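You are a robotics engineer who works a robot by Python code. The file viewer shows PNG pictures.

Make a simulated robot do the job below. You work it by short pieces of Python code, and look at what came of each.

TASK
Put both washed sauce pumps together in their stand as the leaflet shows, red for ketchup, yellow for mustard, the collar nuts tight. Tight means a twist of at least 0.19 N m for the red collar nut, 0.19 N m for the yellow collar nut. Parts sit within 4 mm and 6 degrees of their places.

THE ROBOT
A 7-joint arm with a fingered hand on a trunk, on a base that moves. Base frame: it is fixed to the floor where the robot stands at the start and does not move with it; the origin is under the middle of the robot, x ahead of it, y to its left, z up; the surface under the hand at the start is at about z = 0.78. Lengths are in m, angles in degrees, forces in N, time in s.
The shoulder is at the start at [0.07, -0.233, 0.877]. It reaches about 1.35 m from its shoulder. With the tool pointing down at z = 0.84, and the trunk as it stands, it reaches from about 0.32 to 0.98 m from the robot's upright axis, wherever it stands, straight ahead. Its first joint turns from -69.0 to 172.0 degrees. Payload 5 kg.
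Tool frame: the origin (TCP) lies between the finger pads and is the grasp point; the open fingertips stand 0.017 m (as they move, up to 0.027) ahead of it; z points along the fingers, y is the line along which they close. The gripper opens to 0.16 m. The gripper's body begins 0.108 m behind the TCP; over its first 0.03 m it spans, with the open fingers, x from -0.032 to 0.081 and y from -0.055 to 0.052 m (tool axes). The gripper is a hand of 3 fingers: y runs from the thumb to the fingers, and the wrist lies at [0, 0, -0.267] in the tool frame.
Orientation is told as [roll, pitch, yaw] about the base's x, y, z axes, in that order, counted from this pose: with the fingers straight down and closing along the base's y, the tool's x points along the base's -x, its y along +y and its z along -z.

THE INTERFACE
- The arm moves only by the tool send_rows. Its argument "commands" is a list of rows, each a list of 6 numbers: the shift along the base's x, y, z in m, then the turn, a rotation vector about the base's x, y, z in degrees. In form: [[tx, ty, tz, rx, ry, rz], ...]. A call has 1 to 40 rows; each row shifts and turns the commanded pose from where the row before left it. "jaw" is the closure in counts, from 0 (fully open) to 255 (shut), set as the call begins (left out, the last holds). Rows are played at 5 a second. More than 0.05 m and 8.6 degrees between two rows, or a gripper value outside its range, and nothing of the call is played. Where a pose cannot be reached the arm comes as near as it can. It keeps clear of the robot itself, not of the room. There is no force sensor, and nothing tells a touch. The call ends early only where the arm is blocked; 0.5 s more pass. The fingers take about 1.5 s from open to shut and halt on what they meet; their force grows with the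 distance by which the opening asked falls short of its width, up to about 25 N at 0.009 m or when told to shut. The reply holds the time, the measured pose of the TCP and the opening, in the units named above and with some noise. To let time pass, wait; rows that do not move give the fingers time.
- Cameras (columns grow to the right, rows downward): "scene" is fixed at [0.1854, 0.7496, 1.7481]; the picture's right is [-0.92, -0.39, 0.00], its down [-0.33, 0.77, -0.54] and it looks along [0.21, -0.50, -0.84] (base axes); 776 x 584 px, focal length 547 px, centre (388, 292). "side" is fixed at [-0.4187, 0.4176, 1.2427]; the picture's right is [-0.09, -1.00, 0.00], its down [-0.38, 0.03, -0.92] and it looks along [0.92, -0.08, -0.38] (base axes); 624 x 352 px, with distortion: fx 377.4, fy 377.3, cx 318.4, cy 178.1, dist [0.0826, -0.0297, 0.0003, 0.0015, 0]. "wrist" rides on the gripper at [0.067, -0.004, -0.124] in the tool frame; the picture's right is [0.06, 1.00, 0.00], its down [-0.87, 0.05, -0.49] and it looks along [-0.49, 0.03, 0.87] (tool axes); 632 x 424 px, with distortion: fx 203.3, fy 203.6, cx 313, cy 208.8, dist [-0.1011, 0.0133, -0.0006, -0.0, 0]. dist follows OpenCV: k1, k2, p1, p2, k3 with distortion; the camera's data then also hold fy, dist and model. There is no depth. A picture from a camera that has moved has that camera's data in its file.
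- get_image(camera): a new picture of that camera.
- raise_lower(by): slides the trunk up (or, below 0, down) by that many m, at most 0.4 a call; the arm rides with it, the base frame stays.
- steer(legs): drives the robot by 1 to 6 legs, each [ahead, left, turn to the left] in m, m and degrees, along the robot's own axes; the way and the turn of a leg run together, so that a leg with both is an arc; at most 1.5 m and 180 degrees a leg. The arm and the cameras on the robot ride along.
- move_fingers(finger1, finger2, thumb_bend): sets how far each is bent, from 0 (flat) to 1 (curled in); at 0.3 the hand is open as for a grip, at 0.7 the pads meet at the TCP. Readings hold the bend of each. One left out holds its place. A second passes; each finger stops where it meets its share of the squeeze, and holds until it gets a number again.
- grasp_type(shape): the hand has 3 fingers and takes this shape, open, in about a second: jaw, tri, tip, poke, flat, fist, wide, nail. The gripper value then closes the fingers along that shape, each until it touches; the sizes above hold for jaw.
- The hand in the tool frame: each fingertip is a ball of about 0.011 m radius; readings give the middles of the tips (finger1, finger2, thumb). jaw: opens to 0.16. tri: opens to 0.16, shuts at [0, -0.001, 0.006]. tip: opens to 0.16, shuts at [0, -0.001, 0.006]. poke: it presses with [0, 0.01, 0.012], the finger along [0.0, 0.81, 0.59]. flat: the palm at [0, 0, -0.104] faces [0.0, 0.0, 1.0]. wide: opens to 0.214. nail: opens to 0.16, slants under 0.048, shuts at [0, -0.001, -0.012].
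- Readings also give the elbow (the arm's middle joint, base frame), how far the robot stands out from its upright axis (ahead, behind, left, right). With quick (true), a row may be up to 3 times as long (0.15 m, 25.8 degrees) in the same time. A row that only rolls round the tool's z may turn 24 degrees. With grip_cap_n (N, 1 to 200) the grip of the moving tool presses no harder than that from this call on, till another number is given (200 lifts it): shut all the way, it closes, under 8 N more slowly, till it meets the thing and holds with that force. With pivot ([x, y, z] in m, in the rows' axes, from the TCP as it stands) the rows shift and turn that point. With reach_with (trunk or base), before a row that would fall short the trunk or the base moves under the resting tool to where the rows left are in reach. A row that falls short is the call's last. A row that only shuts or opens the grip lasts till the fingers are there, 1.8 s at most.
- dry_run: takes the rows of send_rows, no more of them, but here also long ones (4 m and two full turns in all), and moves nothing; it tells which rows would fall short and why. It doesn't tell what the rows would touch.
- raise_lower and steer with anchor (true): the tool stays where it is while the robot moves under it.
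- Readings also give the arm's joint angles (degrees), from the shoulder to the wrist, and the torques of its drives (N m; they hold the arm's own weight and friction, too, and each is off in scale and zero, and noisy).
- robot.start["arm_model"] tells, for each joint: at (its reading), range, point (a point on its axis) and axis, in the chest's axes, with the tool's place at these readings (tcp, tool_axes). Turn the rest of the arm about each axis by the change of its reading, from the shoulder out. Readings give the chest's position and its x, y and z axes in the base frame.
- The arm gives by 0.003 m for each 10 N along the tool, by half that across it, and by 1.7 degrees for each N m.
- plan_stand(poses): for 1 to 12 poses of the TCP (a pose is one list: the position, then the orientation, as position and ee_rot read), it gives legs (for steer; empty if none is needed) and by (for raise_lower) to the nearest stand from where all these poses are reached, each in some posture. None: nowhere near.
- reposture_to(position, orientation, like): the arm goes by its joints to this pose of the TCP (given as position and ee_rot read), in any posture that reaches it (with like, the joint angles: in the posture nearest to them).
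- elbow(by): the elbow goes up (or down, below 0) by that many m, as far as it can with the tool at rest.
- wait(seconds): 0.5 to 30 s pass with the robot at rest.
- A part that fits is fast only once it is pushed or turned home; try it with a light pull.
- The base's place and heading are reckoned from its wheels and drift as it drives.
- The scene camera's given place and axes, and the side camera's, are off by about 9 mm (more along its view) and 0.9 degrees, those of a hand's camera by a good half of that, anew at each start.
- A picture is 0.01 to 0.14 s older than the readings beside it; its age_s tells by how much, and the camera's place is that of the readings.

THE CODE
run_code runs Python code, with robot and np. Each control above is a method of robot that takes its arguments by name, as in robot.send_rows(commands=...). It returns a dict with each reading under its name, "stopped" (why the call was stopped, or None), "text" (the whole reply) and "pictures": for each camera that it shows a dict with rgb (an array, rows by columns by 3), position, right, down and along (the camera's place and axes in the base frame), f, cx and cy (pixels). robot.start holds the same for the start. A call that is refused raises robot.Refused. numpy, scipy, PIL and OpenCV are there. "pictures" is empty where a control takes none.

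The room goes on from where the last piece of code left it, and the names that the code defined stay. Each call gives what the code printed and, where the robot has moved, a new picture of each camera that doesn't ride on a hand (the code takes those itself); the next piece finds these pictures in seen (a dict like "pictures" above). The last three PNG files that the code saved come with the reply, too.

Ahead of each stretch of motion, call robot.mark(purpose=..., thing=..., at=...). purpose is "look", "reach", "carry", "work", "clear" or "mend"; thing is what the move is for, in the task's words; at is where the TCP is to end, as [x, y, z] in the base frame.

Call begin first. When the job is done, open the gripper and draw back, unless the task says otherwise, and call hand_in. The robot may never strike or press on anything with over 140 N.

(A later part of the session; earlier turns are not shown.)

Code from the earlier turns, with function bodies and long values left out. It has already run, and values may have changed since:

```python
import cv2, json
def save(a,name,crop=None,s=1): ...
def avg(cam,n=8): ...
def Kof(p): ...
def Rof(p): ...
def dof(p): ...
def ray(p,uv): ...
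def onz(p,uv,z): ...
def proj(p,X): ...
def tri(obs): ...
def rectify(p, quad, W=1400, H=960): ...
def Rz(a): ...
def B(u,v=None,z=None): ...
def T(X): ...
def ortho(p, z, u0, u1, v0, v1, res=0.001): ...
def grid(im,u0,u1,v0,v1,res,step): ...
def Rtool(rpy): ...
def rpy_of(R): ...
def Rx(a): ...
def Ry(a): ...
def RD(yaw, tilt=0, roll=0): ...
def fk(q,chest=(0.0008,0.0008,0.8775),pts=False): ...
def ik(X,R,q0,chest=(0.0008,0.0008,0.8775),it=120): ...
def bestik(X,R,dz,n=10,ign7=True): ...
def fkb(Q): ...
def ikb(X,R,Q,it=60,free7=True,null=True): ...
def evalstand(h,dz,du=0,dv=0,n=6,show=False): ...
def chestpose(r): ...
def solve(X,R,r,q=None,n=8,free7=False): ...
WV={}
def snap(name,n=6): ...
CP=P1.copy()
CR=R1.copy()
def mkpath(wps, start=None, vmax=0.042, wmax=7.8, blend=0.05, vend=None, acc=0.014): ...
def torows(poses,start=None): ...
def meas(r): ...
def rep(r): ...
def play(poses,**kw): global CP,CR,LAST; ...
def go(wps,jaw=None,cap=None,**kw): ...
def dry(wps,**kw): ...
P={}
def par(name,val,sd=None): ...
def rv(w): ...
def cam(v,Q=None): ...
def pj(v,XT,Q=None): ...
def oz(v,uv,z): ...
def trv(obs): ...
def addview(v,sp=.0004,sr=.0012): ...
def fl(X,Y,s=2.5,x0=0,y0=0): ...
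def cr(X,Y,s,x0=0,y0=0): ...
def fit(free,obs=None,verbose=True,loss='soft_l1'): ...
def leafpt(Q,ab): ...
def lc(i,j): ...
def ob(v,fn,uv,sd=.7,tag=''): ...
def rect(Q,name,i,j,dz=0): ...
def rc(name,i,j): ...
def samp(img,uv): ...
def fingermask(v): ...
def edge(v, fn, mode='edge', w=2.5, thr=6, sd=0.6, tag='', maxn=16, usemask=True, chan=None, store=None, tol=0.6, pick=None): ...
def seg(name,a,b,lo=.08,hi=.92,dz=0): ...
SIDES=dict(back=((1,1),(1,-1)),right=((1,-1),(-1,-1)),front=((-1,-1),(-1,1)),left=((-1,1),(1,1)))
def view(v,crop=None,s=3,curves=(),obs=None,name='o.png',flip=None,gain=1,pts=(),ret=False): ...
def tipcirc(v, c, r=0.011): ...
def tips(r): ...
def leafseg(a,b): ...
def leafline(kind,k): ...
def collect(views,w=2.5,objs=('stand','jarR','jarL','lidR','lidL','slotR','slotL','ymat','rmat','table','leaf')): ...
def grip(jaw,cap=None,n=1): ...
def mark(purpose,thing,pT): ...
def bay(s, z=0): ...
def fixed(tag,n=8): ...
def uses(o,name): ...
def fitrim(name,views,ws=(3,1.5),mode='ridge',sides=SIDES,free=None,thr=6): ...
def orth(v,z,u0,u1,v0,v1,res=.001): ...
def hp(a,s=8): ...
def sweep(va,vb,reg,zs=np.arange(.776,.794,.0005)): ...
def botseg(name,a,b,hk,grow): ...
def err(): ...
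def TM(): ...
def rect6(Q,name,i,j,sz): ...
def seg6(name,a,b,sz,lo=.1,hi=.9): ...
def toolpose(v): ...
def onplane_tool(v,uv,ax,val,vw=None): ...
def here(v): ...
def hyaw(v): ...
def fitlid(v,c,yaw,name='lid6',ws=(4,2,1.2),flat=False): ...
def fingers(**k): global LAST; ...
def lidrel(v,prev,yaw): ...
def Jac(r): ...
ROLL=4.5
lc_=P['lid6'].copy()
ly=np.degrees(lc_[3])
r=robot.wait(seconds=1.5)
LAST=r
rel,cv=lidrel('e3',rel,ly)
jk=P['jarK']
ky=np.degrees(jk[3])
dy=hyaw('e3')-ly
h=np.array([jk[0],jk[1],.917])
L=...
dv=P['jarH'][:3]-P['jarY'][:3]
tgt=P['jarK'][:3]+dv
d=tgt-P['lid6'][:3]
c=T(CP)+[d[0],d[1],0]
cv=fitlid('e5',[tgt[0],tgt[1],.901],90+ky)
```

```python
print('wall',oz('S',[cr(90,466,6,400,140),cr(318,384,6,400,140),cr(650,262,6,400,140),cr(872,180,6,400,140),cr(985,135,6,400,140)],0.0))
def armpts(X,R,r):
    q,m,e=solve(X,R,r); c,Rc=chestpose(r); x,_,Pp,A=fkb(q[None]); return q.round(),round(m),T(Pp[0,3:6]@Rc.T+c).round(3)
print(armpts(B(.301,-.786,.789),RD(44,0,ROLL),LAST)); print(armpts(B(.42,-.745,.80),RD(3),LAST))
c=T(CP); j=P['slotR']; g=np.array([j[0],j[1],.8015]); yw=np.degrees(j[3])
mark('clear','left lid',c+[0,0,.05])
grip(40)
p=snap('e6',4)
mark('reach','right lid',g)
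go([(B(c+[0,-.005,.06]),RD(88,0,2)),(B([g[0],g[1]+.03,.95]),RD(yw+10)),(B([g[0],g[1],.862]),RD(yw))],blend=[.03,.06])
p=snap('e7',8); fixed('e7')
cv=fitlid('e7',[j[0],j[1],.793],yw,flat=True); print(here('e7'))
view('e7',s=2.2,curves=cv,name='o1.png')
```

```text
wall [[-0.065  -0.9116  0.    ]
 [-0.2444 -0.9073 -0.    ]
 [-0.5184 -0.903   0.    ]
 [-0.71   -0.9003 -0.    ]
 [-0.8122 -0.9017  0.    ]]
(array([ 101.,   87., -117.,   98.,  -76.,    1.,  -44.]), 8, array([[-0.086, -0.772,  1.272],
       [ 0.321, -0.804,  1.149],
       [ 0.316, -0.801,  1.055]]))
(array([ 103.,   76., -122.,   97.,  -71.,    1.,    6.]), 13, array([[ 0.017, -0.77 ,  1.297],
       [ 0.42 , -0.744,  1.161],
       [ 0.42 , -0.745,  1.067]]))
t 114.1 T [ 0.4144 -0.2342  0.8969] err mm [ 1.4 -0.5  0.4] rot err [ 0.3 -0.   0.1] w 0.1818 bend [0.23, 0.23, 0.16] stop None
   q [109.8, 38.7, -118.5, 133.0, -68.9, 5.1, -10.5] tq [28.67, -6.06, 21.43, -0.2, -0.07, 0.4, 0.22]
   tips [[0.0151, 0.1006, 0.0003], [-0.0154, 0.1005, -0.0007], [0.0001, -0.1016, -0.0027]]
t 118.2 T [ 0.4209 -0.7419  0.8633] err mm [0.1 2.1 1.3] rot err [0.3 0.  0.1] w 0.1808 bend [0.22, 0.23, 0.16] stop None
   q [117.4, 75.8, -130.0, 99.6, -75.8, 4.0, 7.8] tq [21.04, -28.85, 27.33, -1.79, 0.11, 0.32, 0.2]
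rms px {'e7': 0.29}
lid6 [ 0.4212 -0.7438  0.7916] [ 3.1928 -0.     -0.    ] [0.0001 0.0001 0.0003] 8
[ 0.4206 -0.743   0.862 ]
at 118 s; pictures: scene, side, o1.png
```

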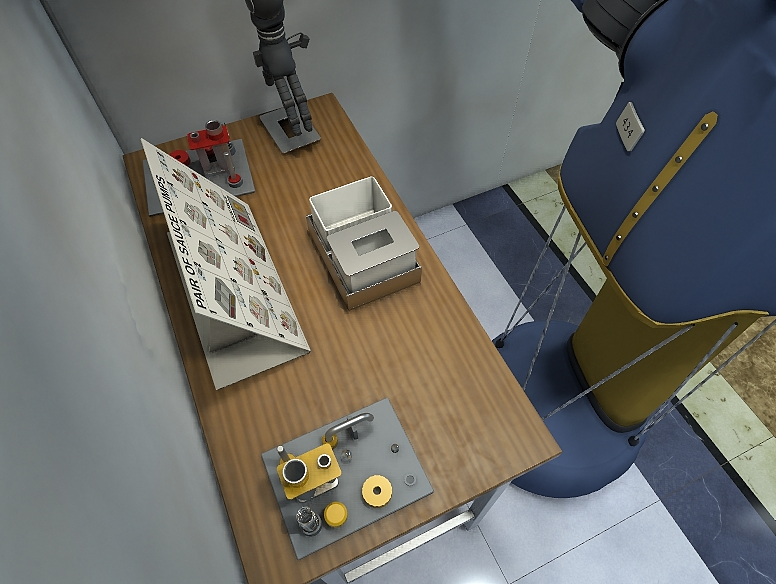

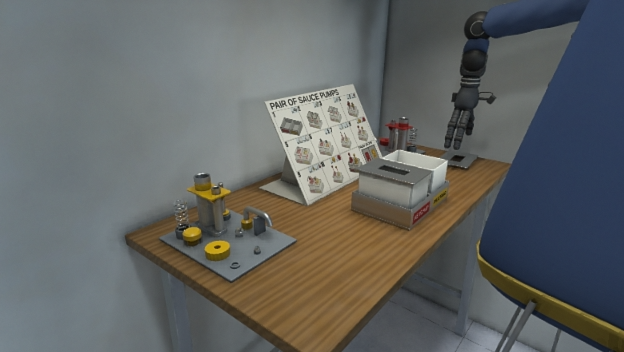

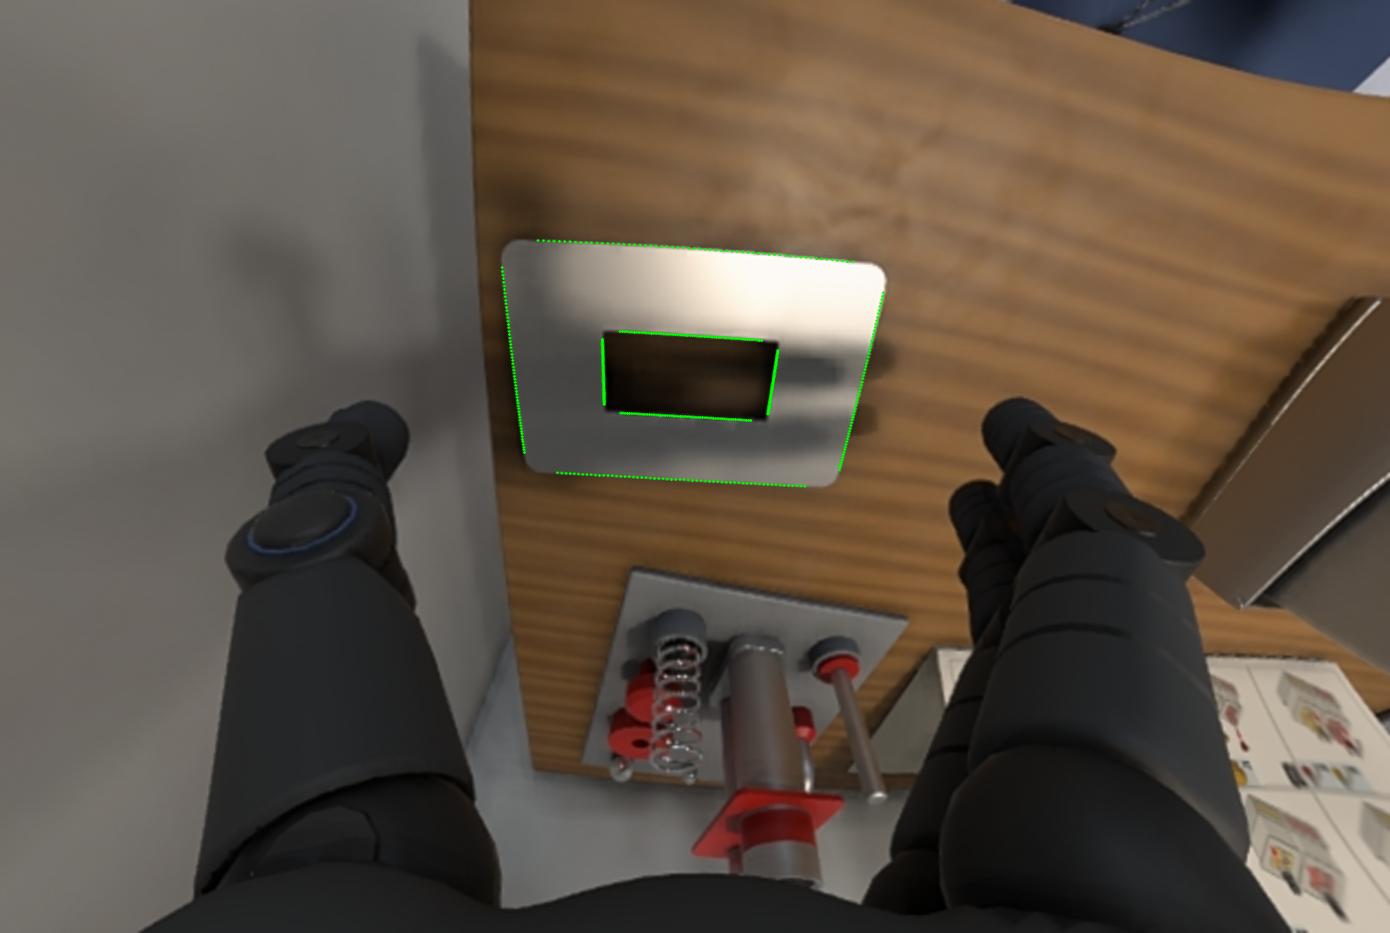

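```python
lc_=P['lid6'].copy(); ly=np.degrees(lc_[3]); zt=lc_[2]-.0083
ed=oz('e7',[cr(470,10,2.2),cr(476,250,2.2),cr(499,510,2.2),cr(1020,4,2.2),cr(1115,34,2.2)],zt); print(ed)
g=np.array([lc_[0],lc_[1],lc_[2]+.0090]); c=T(CP)+g-here('e7'); c[2]=g[2]-.0005
go([(B(c+[0,0,.02]),RD(ly),.016),(B(c),None,.007)],blend=0,jaw=48)
r=grip(255,6)
p=snap('e8',4); cv=fitlid('e8',lc_[:3],ly,flat=True,ws=(6,3,1.2)); rel=Rz(-ly)@(P['lid6'][:3]-here('e8')); print('rel',rel)
vr=ed[:2,1].mean()-.001; uf=ed[3:,0].mean()-.002
l1=np.array([uf-.0155+.053,vr-.0155+.064,0])-Rz(45)@rel; l1[2]=T(CP)[2]; print(l1)
if abs(rel[0])<.005 and abs(rel[1])<.008 and abs(l1[0]-.30)<.008 and abs(l1[1]+.785)<.008:
    mark('work','right lid',l1)
    go([(B(l1),RD(45),.011)],wmax=4.5,vmax=.012)
    p=snap('e9',6); cv=fitlid('e9',here('e9')+Rz(45)@rel,45,flat=True,ws=(6,3,1.2)); print('rel',Rz(-45)@(P['lid6'][:3]-here('e9')))
    view('e9',s=2.2,curves=cv,name='o1.png')
```

```text
[[ 0.294  -0.8374  0.7833]
 [ 0.3777 -0.8393  0.7833]
 [ 0.5133 -0.8404  0.7833]
 [ 0.2657 -0.6412  0.7833]
 [ 0.2665 -0.6005  0.7833]]
t 119.8 T [ 0.4215 -0.7473  0.8011] err mm [ 0.  -2.4  1. ] rot err [ 0.2 -0.1  0.1] w 0.1724 bend [0.25, 0.25, 0.22] stop None
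   q [109.9, 74.9, -128.7, 97.5, -70.0, 2.4, 6.9] tq [20.66, -21.98, 26.64, -0.71, -0.02, 0.31, 0.26]
t 121.2 T [ 0.4234 -0.7437  0.8011] err mm [2.  1.1 1. ] rot err [ 0.1 -0.1  0.1] w 0.1556 bend [0.32, 0.32, 0.31] stop None
   q [109.9, 74.9, -128.7, 97.6, -70.0, 2.3, 7.0] tq [20.74, -20.45, 25.08, -0.65, 0.0, 0.36, 0.23]
   tips [[0.0149, 0.0872, 0.0077], [-0.0146, 0.0869, 0.0072], [-0.0009, -0.0897, 0.0052]]
rms px {'e8': 0.23}
lid6 [ 0.4219 -0.7465  0.7935] [ 3.3269 -0.0001  0.0001] [0.0001 0.0001 0.0001] 7
rel [-0.0012 -0.0001 -0.0079]
[ 0.3024 -0.7899  0.8001]
t 123.9 T [ 0.3038 -0.7901  0.8038] err mm [ 1.4 -0.2  3.7] rot err [ 0.1 -0.2 -0.1] w 0.1539 bend [0.32, 0.32, 0.32] stop None
   q [107.8, 89.1, -121.9, 102.0, -76.0, -2.9, -43.5] tq [13.27, -20.9, 25.91, 0.84, -0.37, 0.19, 0.26]
rms px {'e9': 0.31}
lid6 [ 0.3038 -0.7902  0.7941] [45.0118 -0.0001 -0.0002] [0.0001 0.0001 0.0001] 8
rel [-0.0004 -0.0006 -0.0091]
at 124 s; pictures: scene, side, o1.png
```

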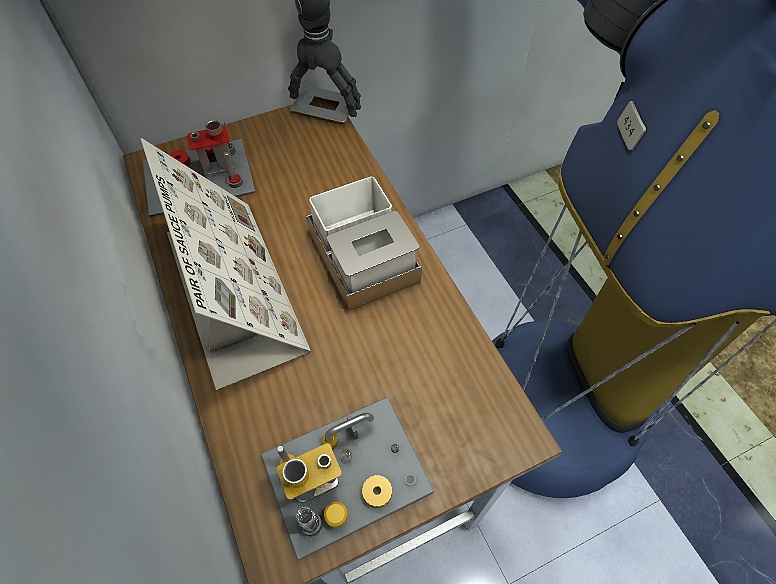

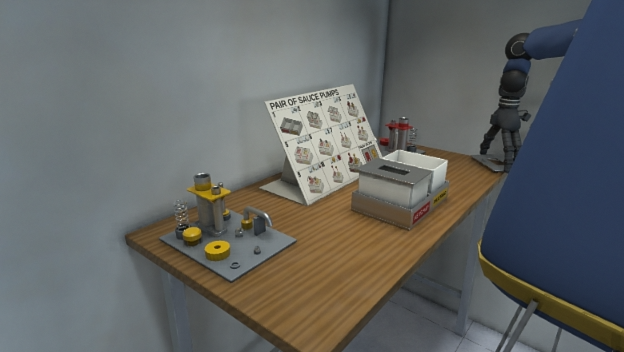

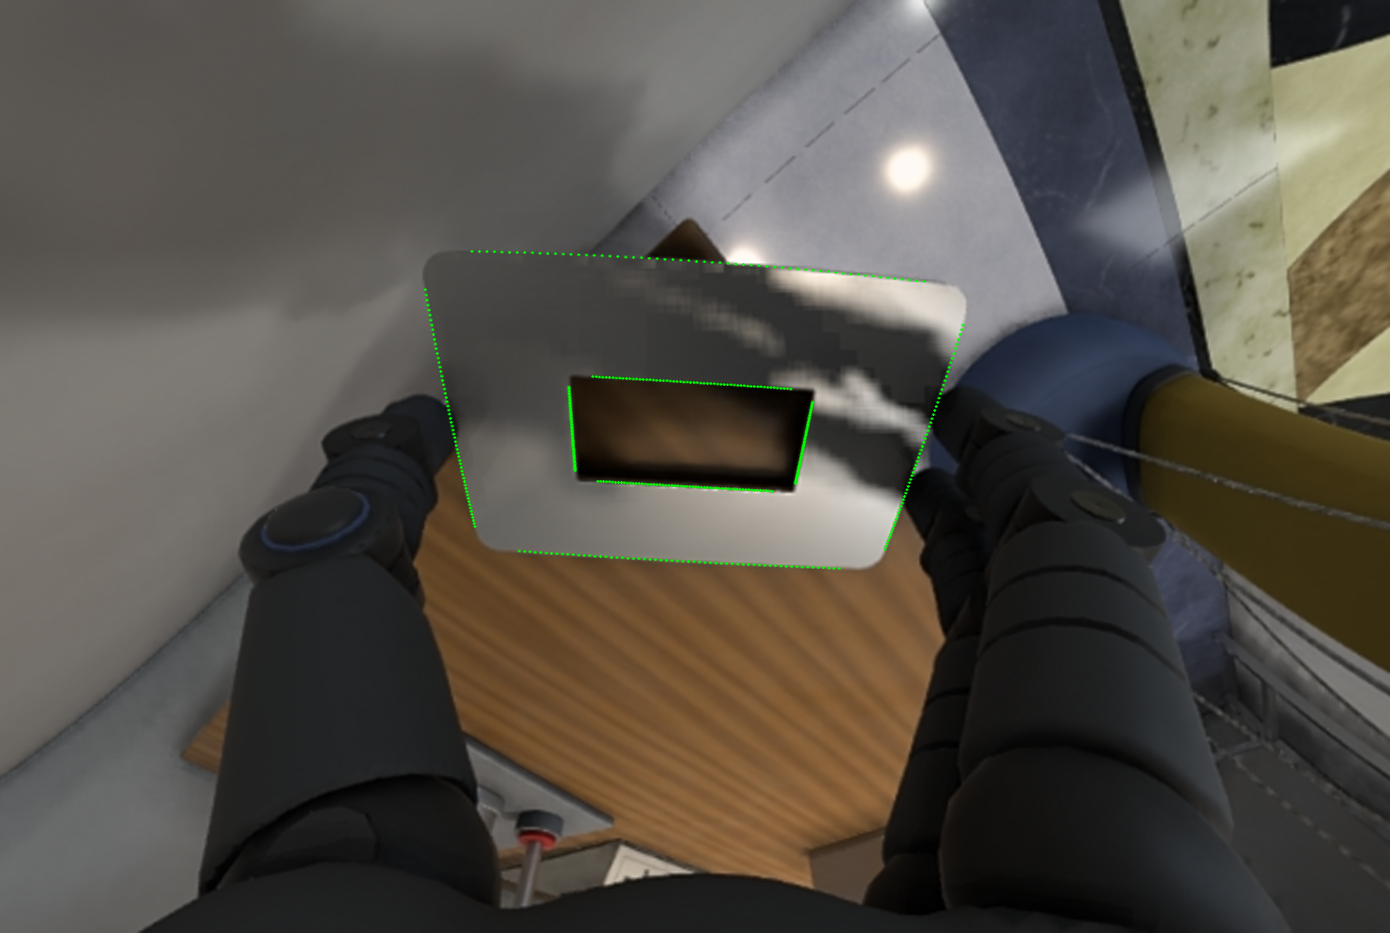

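```python
lc_=P['lid6'].copy(); ly=np.degrees(lc_[3]); print('corner',oz('e9',cr(689,217,2.2),lc_[2]-.0083))
g=lc_[:3]+Rz(45)@np.array([-.001,0,0])+[0,0,-.0055]
c=T(CP)+g-here('e9'); c[2]=g[2]-.0005
mark('reach','right lid',g)
play([(CP,CR)]*3+mkpath([(B(c),RD(ly,0,ROLL),.004)],wmax=1.5,vmax=.004),jaw=48,grip_cap_n=200)
p=snap('f0',3); rel,cv=lidrel('f0',np.array([0.001,0,.0055]),ly)
if abs(rel[2]-.0055)<.0016 and abs(rel[0])<.003:
    r=grip(255)
    jy=P['jarY']; mark('carry','right lid',[jy[0],jy[1],.898])
    go([(B(T(CP)+[0,0,.009]),None,.003)])
    p=snap('f1',3); rel,cv=lidrel('f1',rel,ly)
    view('f1',s=2,curves=cv,name='o1.png')
```

```text
corner [ 0.2607 -0.8386  0.7858]
t 126.9 T [ 0.3024 -0.7925  0.7891] err mm [ 0.5 -1.2  1. ] rot err [-0.1 -0.   0.2] w 0.1742 bend [0.25, 0.25, 0.24] stop None
   q [106.0, 86.3, -122.7, 98.0, -76.4, 1.3, -44.9] tq [14.76, -17.8, 26.51, 0.87, -0.16, 0.37, 0.24]
rms px {'f0': 0.23}
lid6 [ 0.3046 -0.7916  0.793 ] [44.7753 -0.0021 -0.5002] [0.0001 0.0001 0.0001] 8
rel [0.0022 0.0005 0.0054] [[0.0157, 0.098, 0.0017], [-0.0152, 0.097, 0.0017], [0.0004, -0.0989, 0.0013]]
t 128.2 T [ 0.3026 -0.7923  0.7893] err mm [ 0.8 -1.   1.2] rot err [-0.1 -0.   0.1] w 0.1546 bend [0.33, 0.32, 0.31] stop None
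   q [106.0, 86.4, -122.7, 98.1, -76.4, 1.2, -44.9] tq [14.88, -17.69, 25.74, 1.07, -0.46, 0.51, 0.25]
   tips [[0.0146, 0.0853, 0.0062], [-0.0145, 0.0857, 0.0069], [0.0004, -0.0925, 0.0025]]
t 129.3 T [ 0.3029 -0.7925  0.7963] err mm [ 1.  -1.2 -0.8] rot err [-0.4  0.1  0.1] w 0.1537 bend [0.32, 0.32, 0.32] stop None
   q [106.4, 86.6, -122.1, 98.3, -77.5, 1.3, -44.8] tq [15.47, -19.81, 27.58, -0.1, -0.25, 0.44, 0.23]
rms px {'f1': 0.24}
lid6 [ 0.3029 -0.7904  0.8016] [44.9884  0.0475 -0.5595] [0.0001 0.0001 0.0001] 8
rel [0.0018 0.001  0.0046] [[0.0152, 0.0856, 0.0068], [-0.0151, 0.0868, 0.0064], [0.0004, -0.0894, 0.0046]]
at 129 s; pictures: scene, side, o1.png
```

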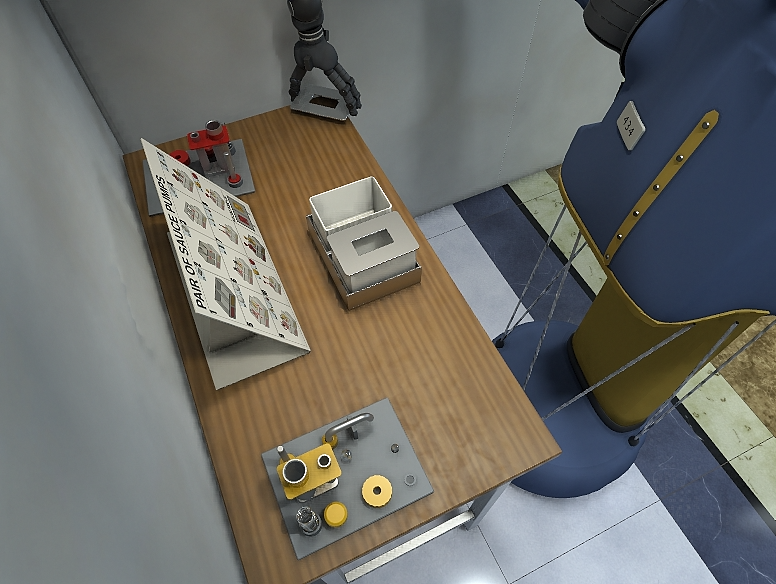

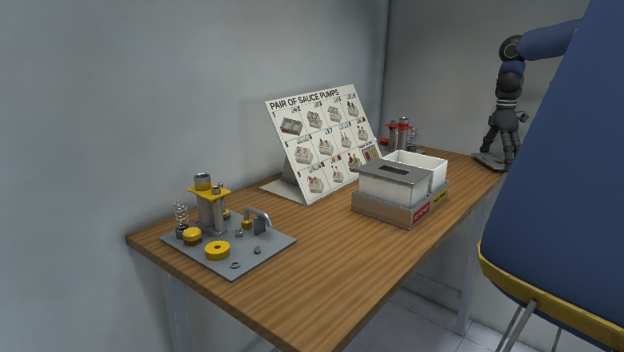

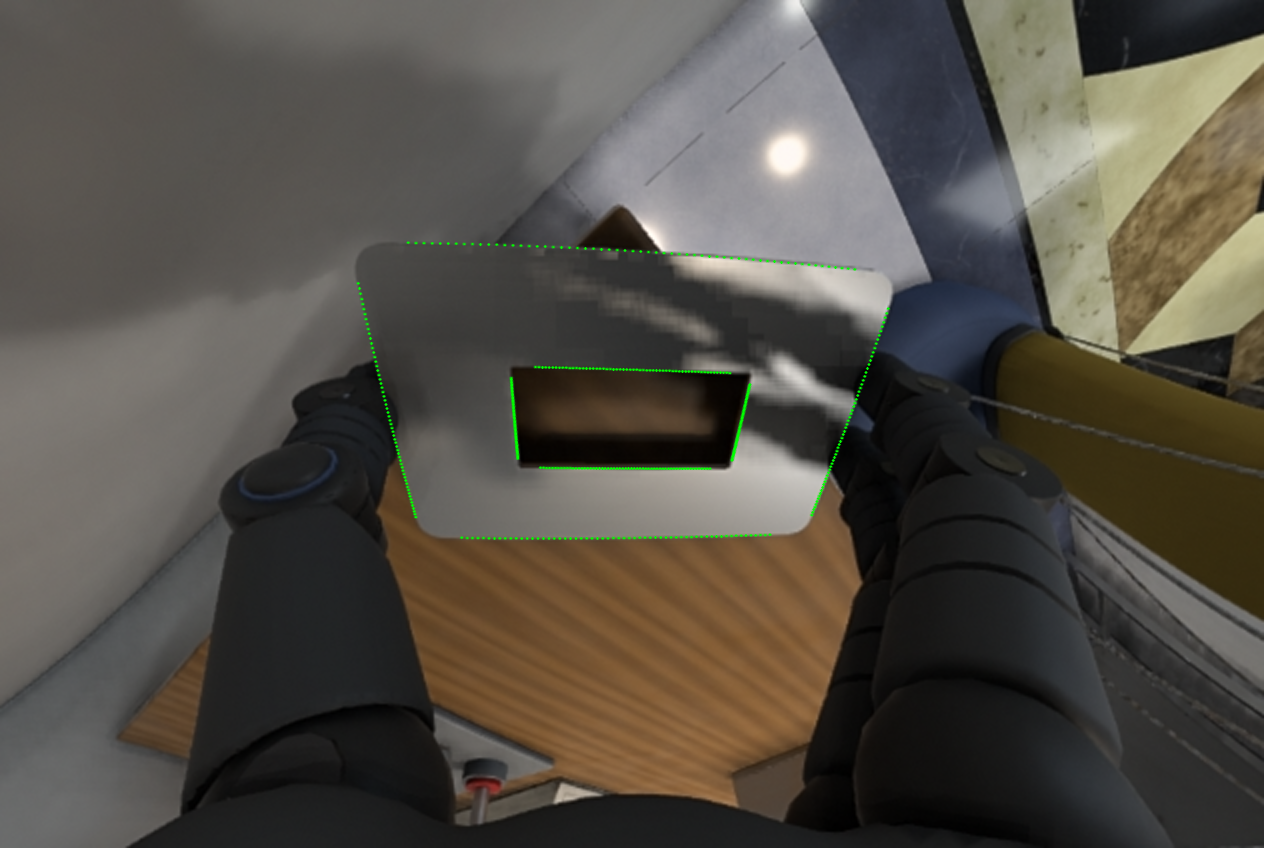

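```python
rel0=rel.copy(); a0_=P['lid6'][3:].copy()
r=robot.wait(seconds=.7); LAST=r
p=snap('f2',3); rel,cv=lidrel('f2',rel,ly)
if abs(rel[2]-rel0[2])<.0005 and np.abs(P['lid6'][3:]-a0_).max()<.006:
    yy=np.degrees(jy[3]); h=np.array([jy[0]-.002,jy[1]-.0018,.917]); c=T(CP)
    go([(B(c+[0,0,.05]),RD(ly,0,ROLL),.016),(B([.39,-.60,.95]),RD(78,0,ROLL)),(B([h[0],h[1],.952]),RD(90+yy,0,ROLL)),(B(h),None,.012)],blend=[.02,.1,.02],vmax=.03,wmax=5,acc=.006)
    p=snap('f3',6); fixed('f3')
    cv=fitlid('f3',here('f3')+[.002,.0018,.0046],90+yy); print('rel',P['lid6'][:3]-here('f3')); LH=P['lid6'].copy()
    cv2_=fitlid('e6',[.418,-.2327,.903],89.6,name='lidK',flat=True)
    view('f3',s=2.2,curves=cv+cv2_+[seg('stand',*s) for s in SIDES.values()],name='o1.png')
```

```text
rms px {'f2': 0.22}
lid6 [ 0.3034 -0.7909  0.8013] [44.9864  0.0868 -0.5753] [0.0001 0.0001 0.0001] 8
rel [0.0018 0.0004 0.0043] [[0.0152, 0.0856, 0.0068], [-0.0153, 0.0859, 0.0072], [-0.0003, -0.0898, 0.0045]]
t 135.5 T [ 0.4133 -0.3528  0.9191] err mm [ 0.5 -2.2  2.1] rot err [ 0.1 -0.  -0.1] w 0.1536 bend [0.33, 0.33, 0.32] stop None
   q [118.5, 50.1, -127.2, 131.2, -69.4, 8.1, -24.1] tq [26.15, -15.35, 22.96, -1.85, -0.11, 0.35, 0.23]
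rms px {'f3': 0.24}
lid6 [ 0.4155 -0.3511  0.9224] [88.83   -0.5815 -0.6843] [0.0001 0.0001 0.0001] 8
rel [0.0014 0.0018 0.0044]
rms px {'e6': 0.19}
lidK [ 0.4193 -0.2332  0.9016] [89.7433  0.     -0.0003] [0.0001 0.0001 0.0001] 8
at 136 s; pictures: scene, side, o1.png
```

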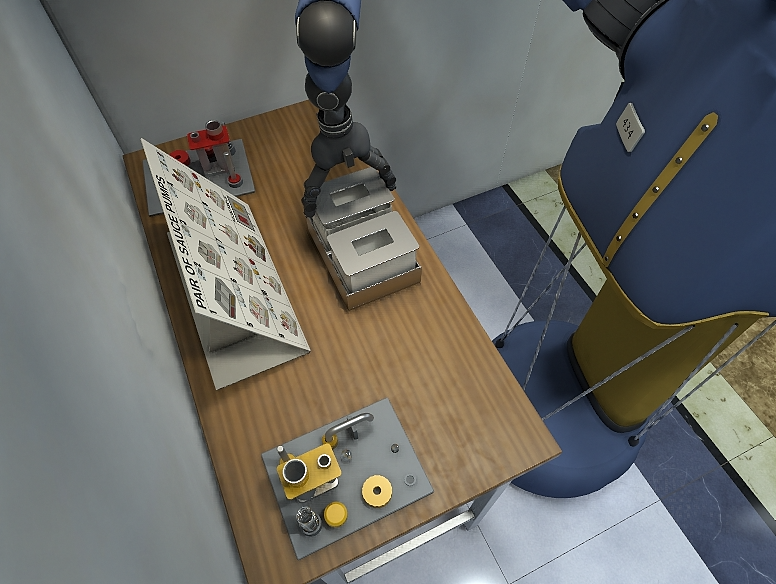

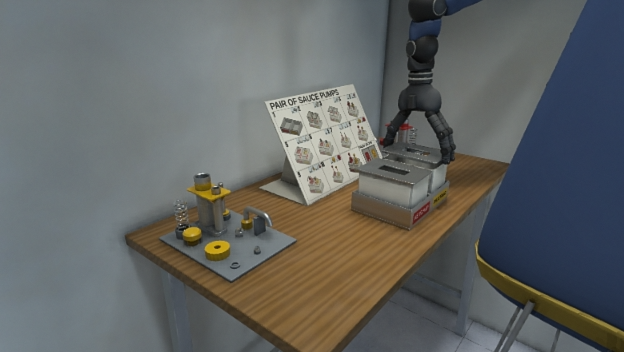

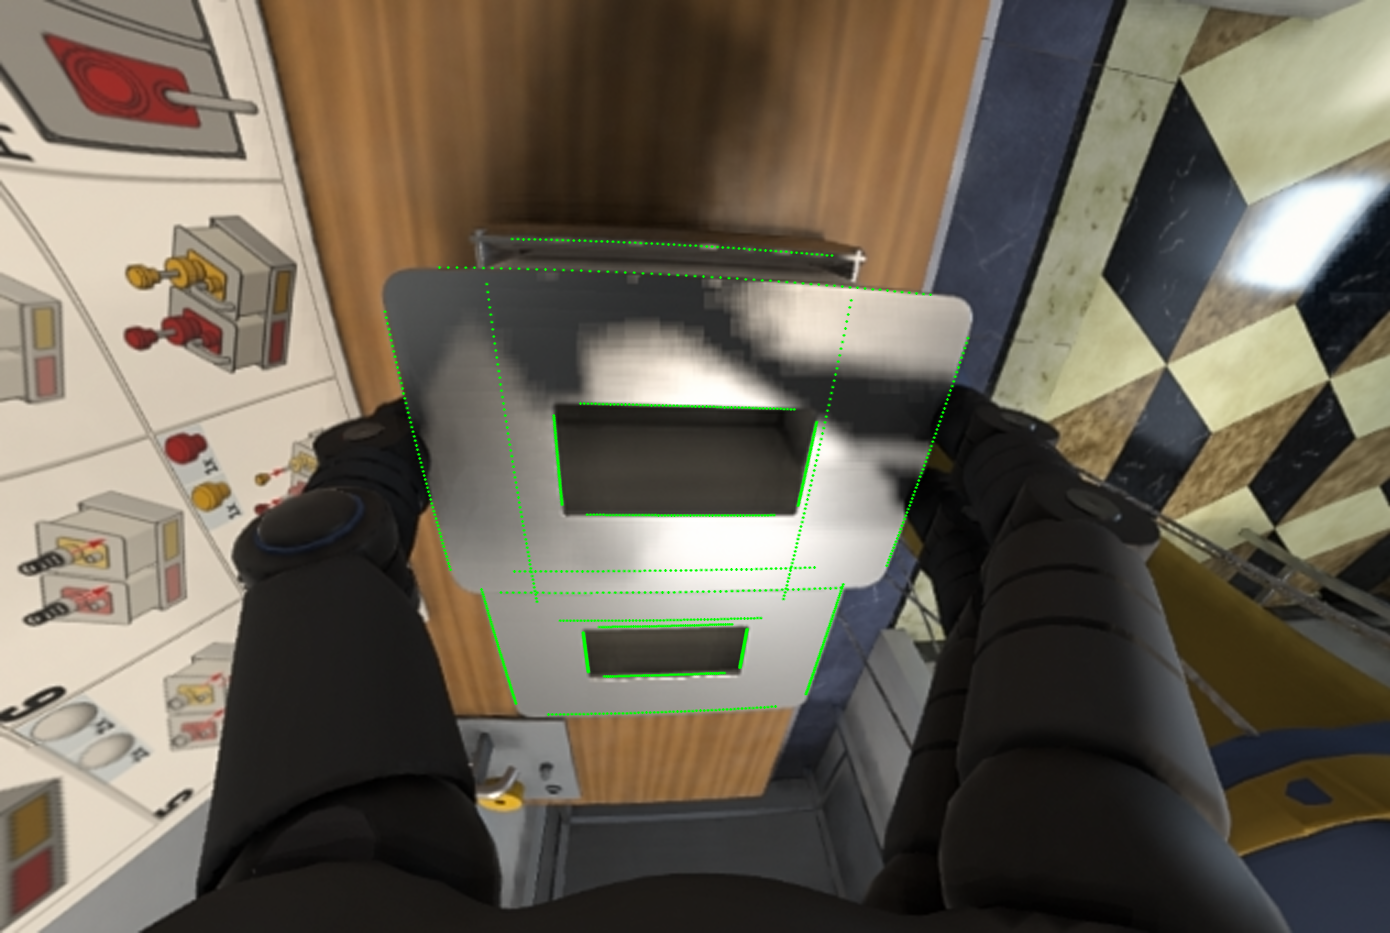

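```python
c=T(CP)+[-.0002,.0022,0]
go([(B(c+[0,0,-.006]),RD(90+yy+.2,0,ROLL+.3),.004),(B([c[0],c[1],.8968]),None,.004)],blend=0)
p=snap('f4',4); fixed('f4'); cv=fitlid('f4',[.4153,-.3487,.902],90+yy); print('rel',P['lid6'][:3]-here('f4'))
view('Df4',(340,120,460,230),9,gain=1.6,name='o2.png')
```

```text
t 137.2 T [ 0.4134 -0.3491  0.898 ] err mm [ 0.8 -0.8  1.2] rot err [ 0.1  0.1 -0.2] w 0.1535 bend [0.33, 0.33, 0.32] stop None
   q [116.6, 49.1, -128.2, 130.4, -68.0, 6.5, -24.3] tq [26.36, -14.93, 21.75, -0.78, 0.36, 0.36, 0.3]
rms px {'f4': 0.18}
lid6 [ 0.415  -0.3478  0.9029] [88.873  -0.1728 -0.1002] [0.0001 0.0001 0.0001] 8
rel [0.0015 0.0017 0.0048]
at 137 s; pictures: scene, side, o2.png
```

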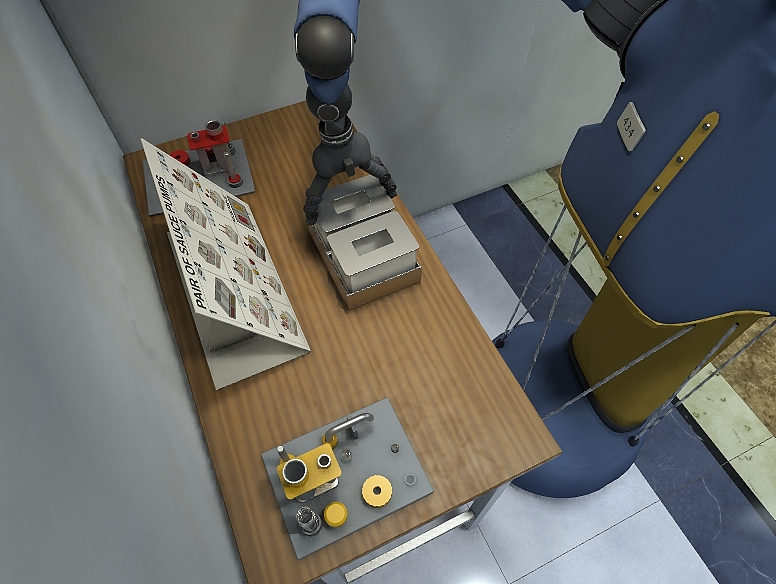

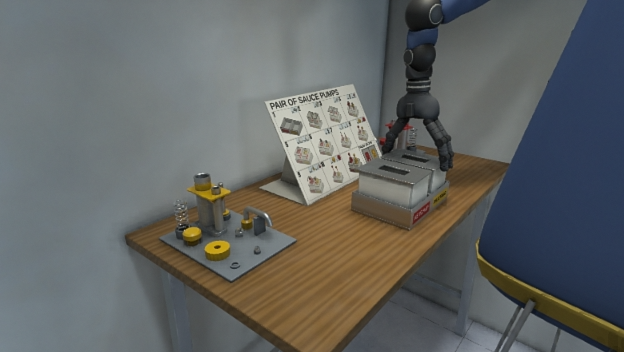

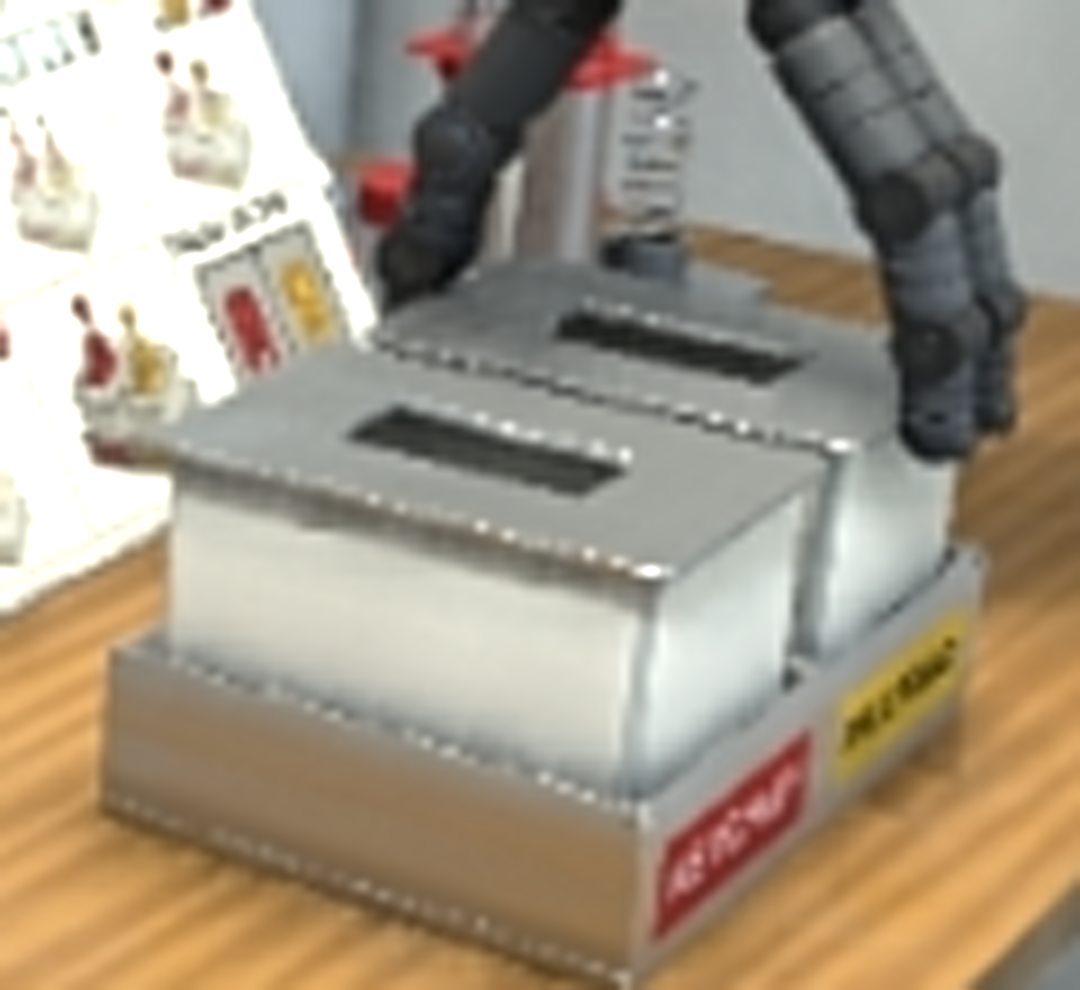

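```python
s5=lambda X,Y: cr(X,Y,5,250,360); d8=lambda X,Y: cr(X,Y,8,150,160); w6=lambda X,Y: cr(X,Y,6,200,50)
print('neck',trv([('S',s5(224,556)),('D',d8(418,126)),('w0',w6(1101,1018))]))
print('stub',trv([('S',s5(371,503)),('D',d8(526,222)),('w0',w6(1025,930))]))
print('rod',trv([('S',s5(152,443)),('D',d8(566,188)),('w0',w6(986,1062))]))
print('nut',trv([('S',s5(636,652)),('D',d8(540,696)),('w0',w6(989,650))]))
print('knob',trv([('S',s5(427,769)),('D',d8(337,568)),('w0',w6(1111,774))]))
print('spring',trv([('S',s5(277,778)),('D',d8(242,345)),('w0',w6(1188,898))]))
print('big',trv([('S',s5(483,475)),('D',d8(716,566)),('w0',w6(877,794))]))
print('small',trv([('S',s5(726,439)),('D',d8(858,709)),('w0',w6(798,625))]))
print('ring',trv([('S',s5(801,598)),('D',d8(681,832)),('w0',w6(904,530))]))
a=view('b2',(225,235,385,410),6,gain=1.4,ret=True); b=view('b6',(0,30,160,260),4.56,gain=1.4,ret=True)
save(np.hstack([a,np.pad(b,((0,max(0,a.shape[0]-b.shape[0])),(0,0),(0,0)))[:a.shape[0]]]),'o1.png')
view('e7',(255,245,425,410),7,gain=1.5,name='o2.png')
save(np.hstack([cv2.resize(WV['a3']['rgb'][170:300,160:295][::-1,::-1]*1.3,None,fx=6,fy=6,interpolation=cv2.INTER_CUBIC),cv2.resize(WV['a2']['rgb'][0:170,0:140][::-1,::-1]*1.3,(642,780),interpolation=cv2.INTER_CUBIC)]),'o3.png')
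```

```text
neck (array([0.7124, 0.1239, 0.9224]), [0.001, 0.0009, 0.0015])
stub (array([0.6673, 0.1237, 0.9063]), [0.0001, 0.0004, 0.0003])
rod (array([0.7233, 0.0681, 0.883 ]), [0.0002, 0.0, 0.0002])
nut (array([0.605 , 0.1793, 0.8076]), [0.0002, 0.0002, 0.0001])
knob (array([0.6823, 0.1852, 0.8204]), [0.0003, 0.0004, 0.0003])
spring (array([0.7243, 0.1781, 0.8721]), [0.0002, 0.0004, 0.0005])
big (array([0.6266, 0.1007, 0.8018]), [0.0006, 0.0009, 0.0014])
small (array([0.5437, 0.1256, 0.7997]), [0.0013, 0.0007, 0.0016])
ring (array([0.5448, 0.1848, 0.7941]), [0.0005, 0.0005, 0.001])
at 137 s; pictures: o1.png, o2.png, o3.png
```

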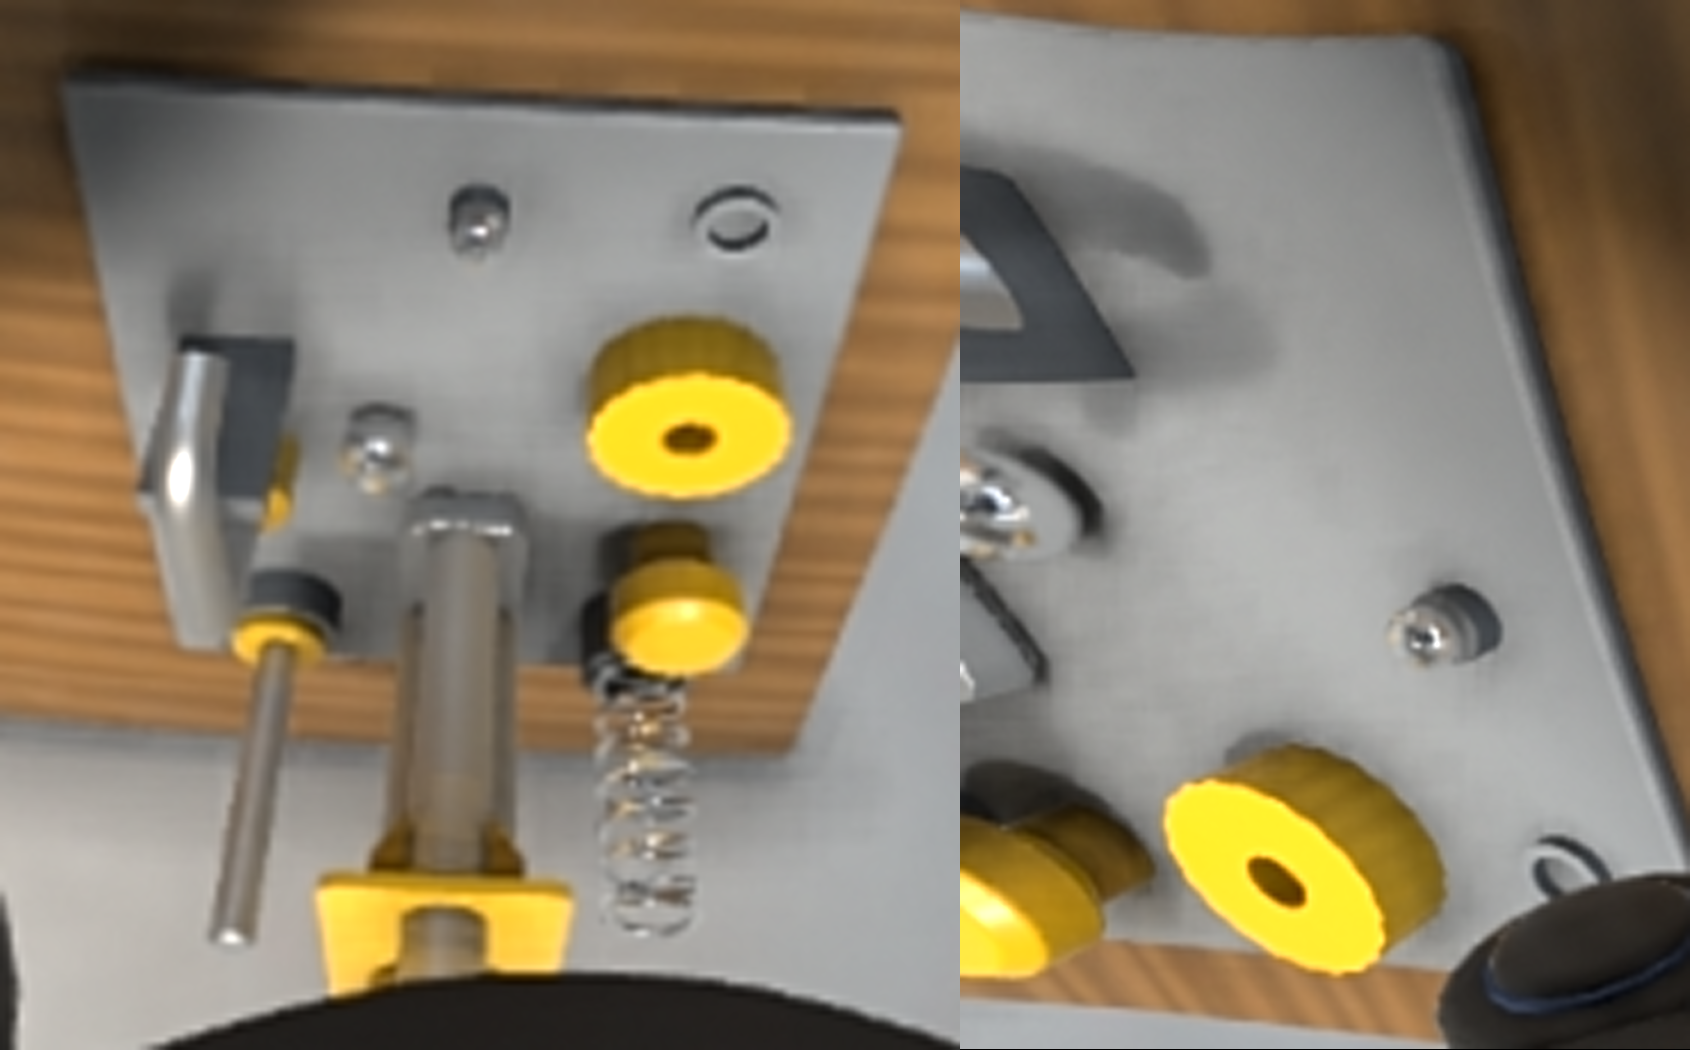

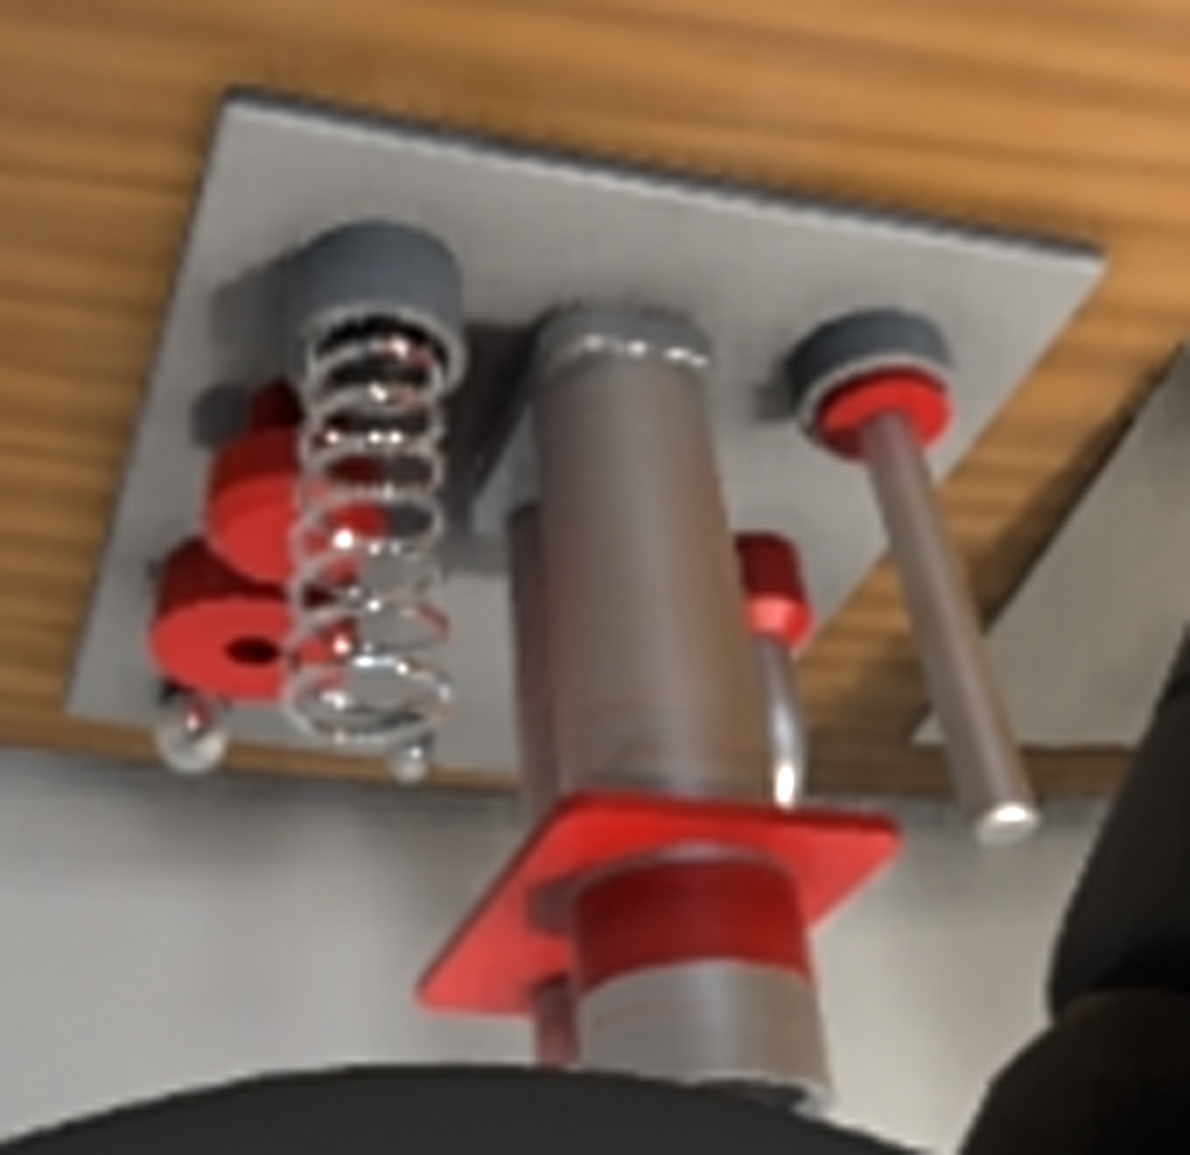

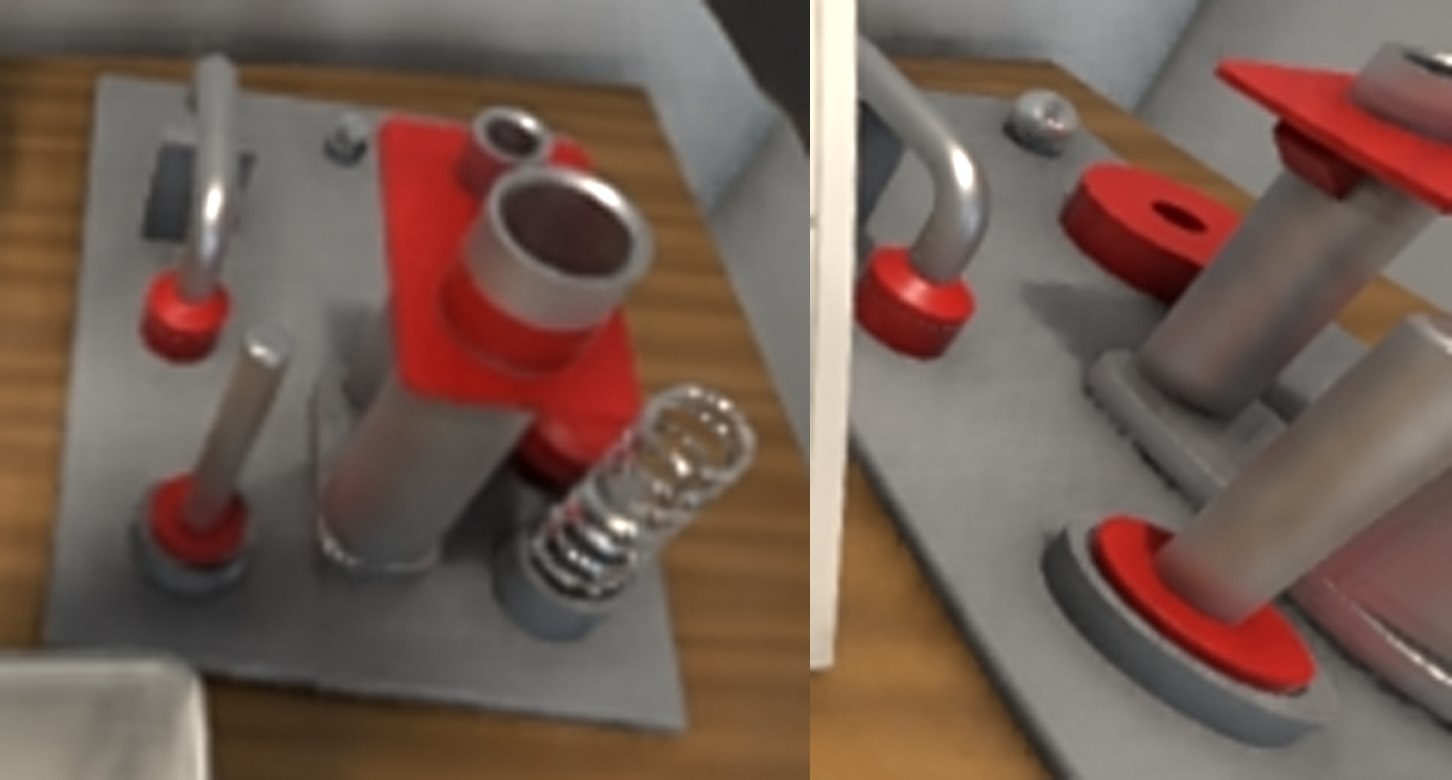

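```python
def circ(name,rk=3,a0=0,a1=360,dz=0,dr=0):
    def f(Q,t):
        c=Q[name]; a=np.radians(a0+(a1-a0)*t); return np.c_[c[0]+(c[rk]+dr)*np.cos(a),c[1]+(c[rk]+dr)*np.sin(a),c[2]+dz+0*a]
    return f
a3f=lambda X,Y:[294-((X+.5)/6-.5),299-((Y+.5)/6-.5)]
print('r neck',trv([('S',cr(374,180,4,120,80)),('a3',a3f(565,224)),('D',cr(1134,193,4,120,70))]))
print('r stub',trv([('S',cr(298,218,4,120,80)),('a3',a3f(509,134)),('D',cr(1091,201,4,120,70))]))
e7=lambda X,Y: cr(X,Y,7,255,245)
print('r rod',trv([('S',cr(427,297,4,120,80)),('a3',a3f(265,347)),('e7',e7(1007,820))]))
print('r spring',trv([('a3',a3f(698,432)),('e7',e7(368,700))]))
print('r big',oz('e7',e7(190,737),.8015),'r small',oz('e7',e7(408,760),.7997),oz('a3',a3f(349,135),.7997))
par('yneck',[.7124,.1239,.9224,.016]); par('ystub',[.6673,.1237,.9063,.0085]); par('yfl',[.690,.1238,.893,0,.092,.052])
for w in (2,1.2):
    L=[]
    for v in ('S','w0','D'):
        edge(v,circ('yneck'),'ridge',w=w,store=L); edge(v,circ('ystub'),'ridge',w=w,store=L)
        for k in SIDES.values(): edge(v,seg('yfl',*k),w=w,store=L,chan=[.5,.5,-1],thr=10)
    SD,_=fit(['yneck','ystub','yfl'],L,loss='cauchy')
print(P['yneck'],P['ystub'],P['yfl'])
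cvs=[circ('yneck'),circ('ystub')]+[seg('yfl',*k,0,1) for k in SIDES.values()]
a=view('S',(268,445,350,515),11,cvs,ret=True); b=view('D',(180,165,240,245),9.625,cvs,gain=1.5,ret=True); save(np.hstack([a,b]),'o1.png')
```

```text
r neck (array([ 0.6077, -0.6743,  0.9242]), [0.0009, 0.0012, 0.002])
r stub (array([ 0.6536, -0.6819,  0.9084]), [0.0009, 0.0012, 0.0015])
r rod (array([ 0.6044, -0.6201,  0.882 ]), [0.0007, 0.0004, 0.0005])
r spring (array([ 0.5895, -0.7297,  0.8727]), [0.0002, 0.0002])
r big [ 0.7676 -0.7612  0.8015] r small [ 0.7767 -0.7013  0.7997] [ 0.7731 -0.7001  0.7997]
rms px {'S': 0.18, 'w0': 0.23, 'D': 0.42}
rms px {'S': 0.11, 'w0': 0.22, 'D': 0.31}
[0.7133 0.1227 0.9217 0.017 ] [0.6675 0.1235 0.9064 0.0089] [ 0.6966  0.1228  0.891  -0.0122  0.0945  0.0567]
at 137 s; pictures: o1.png
```

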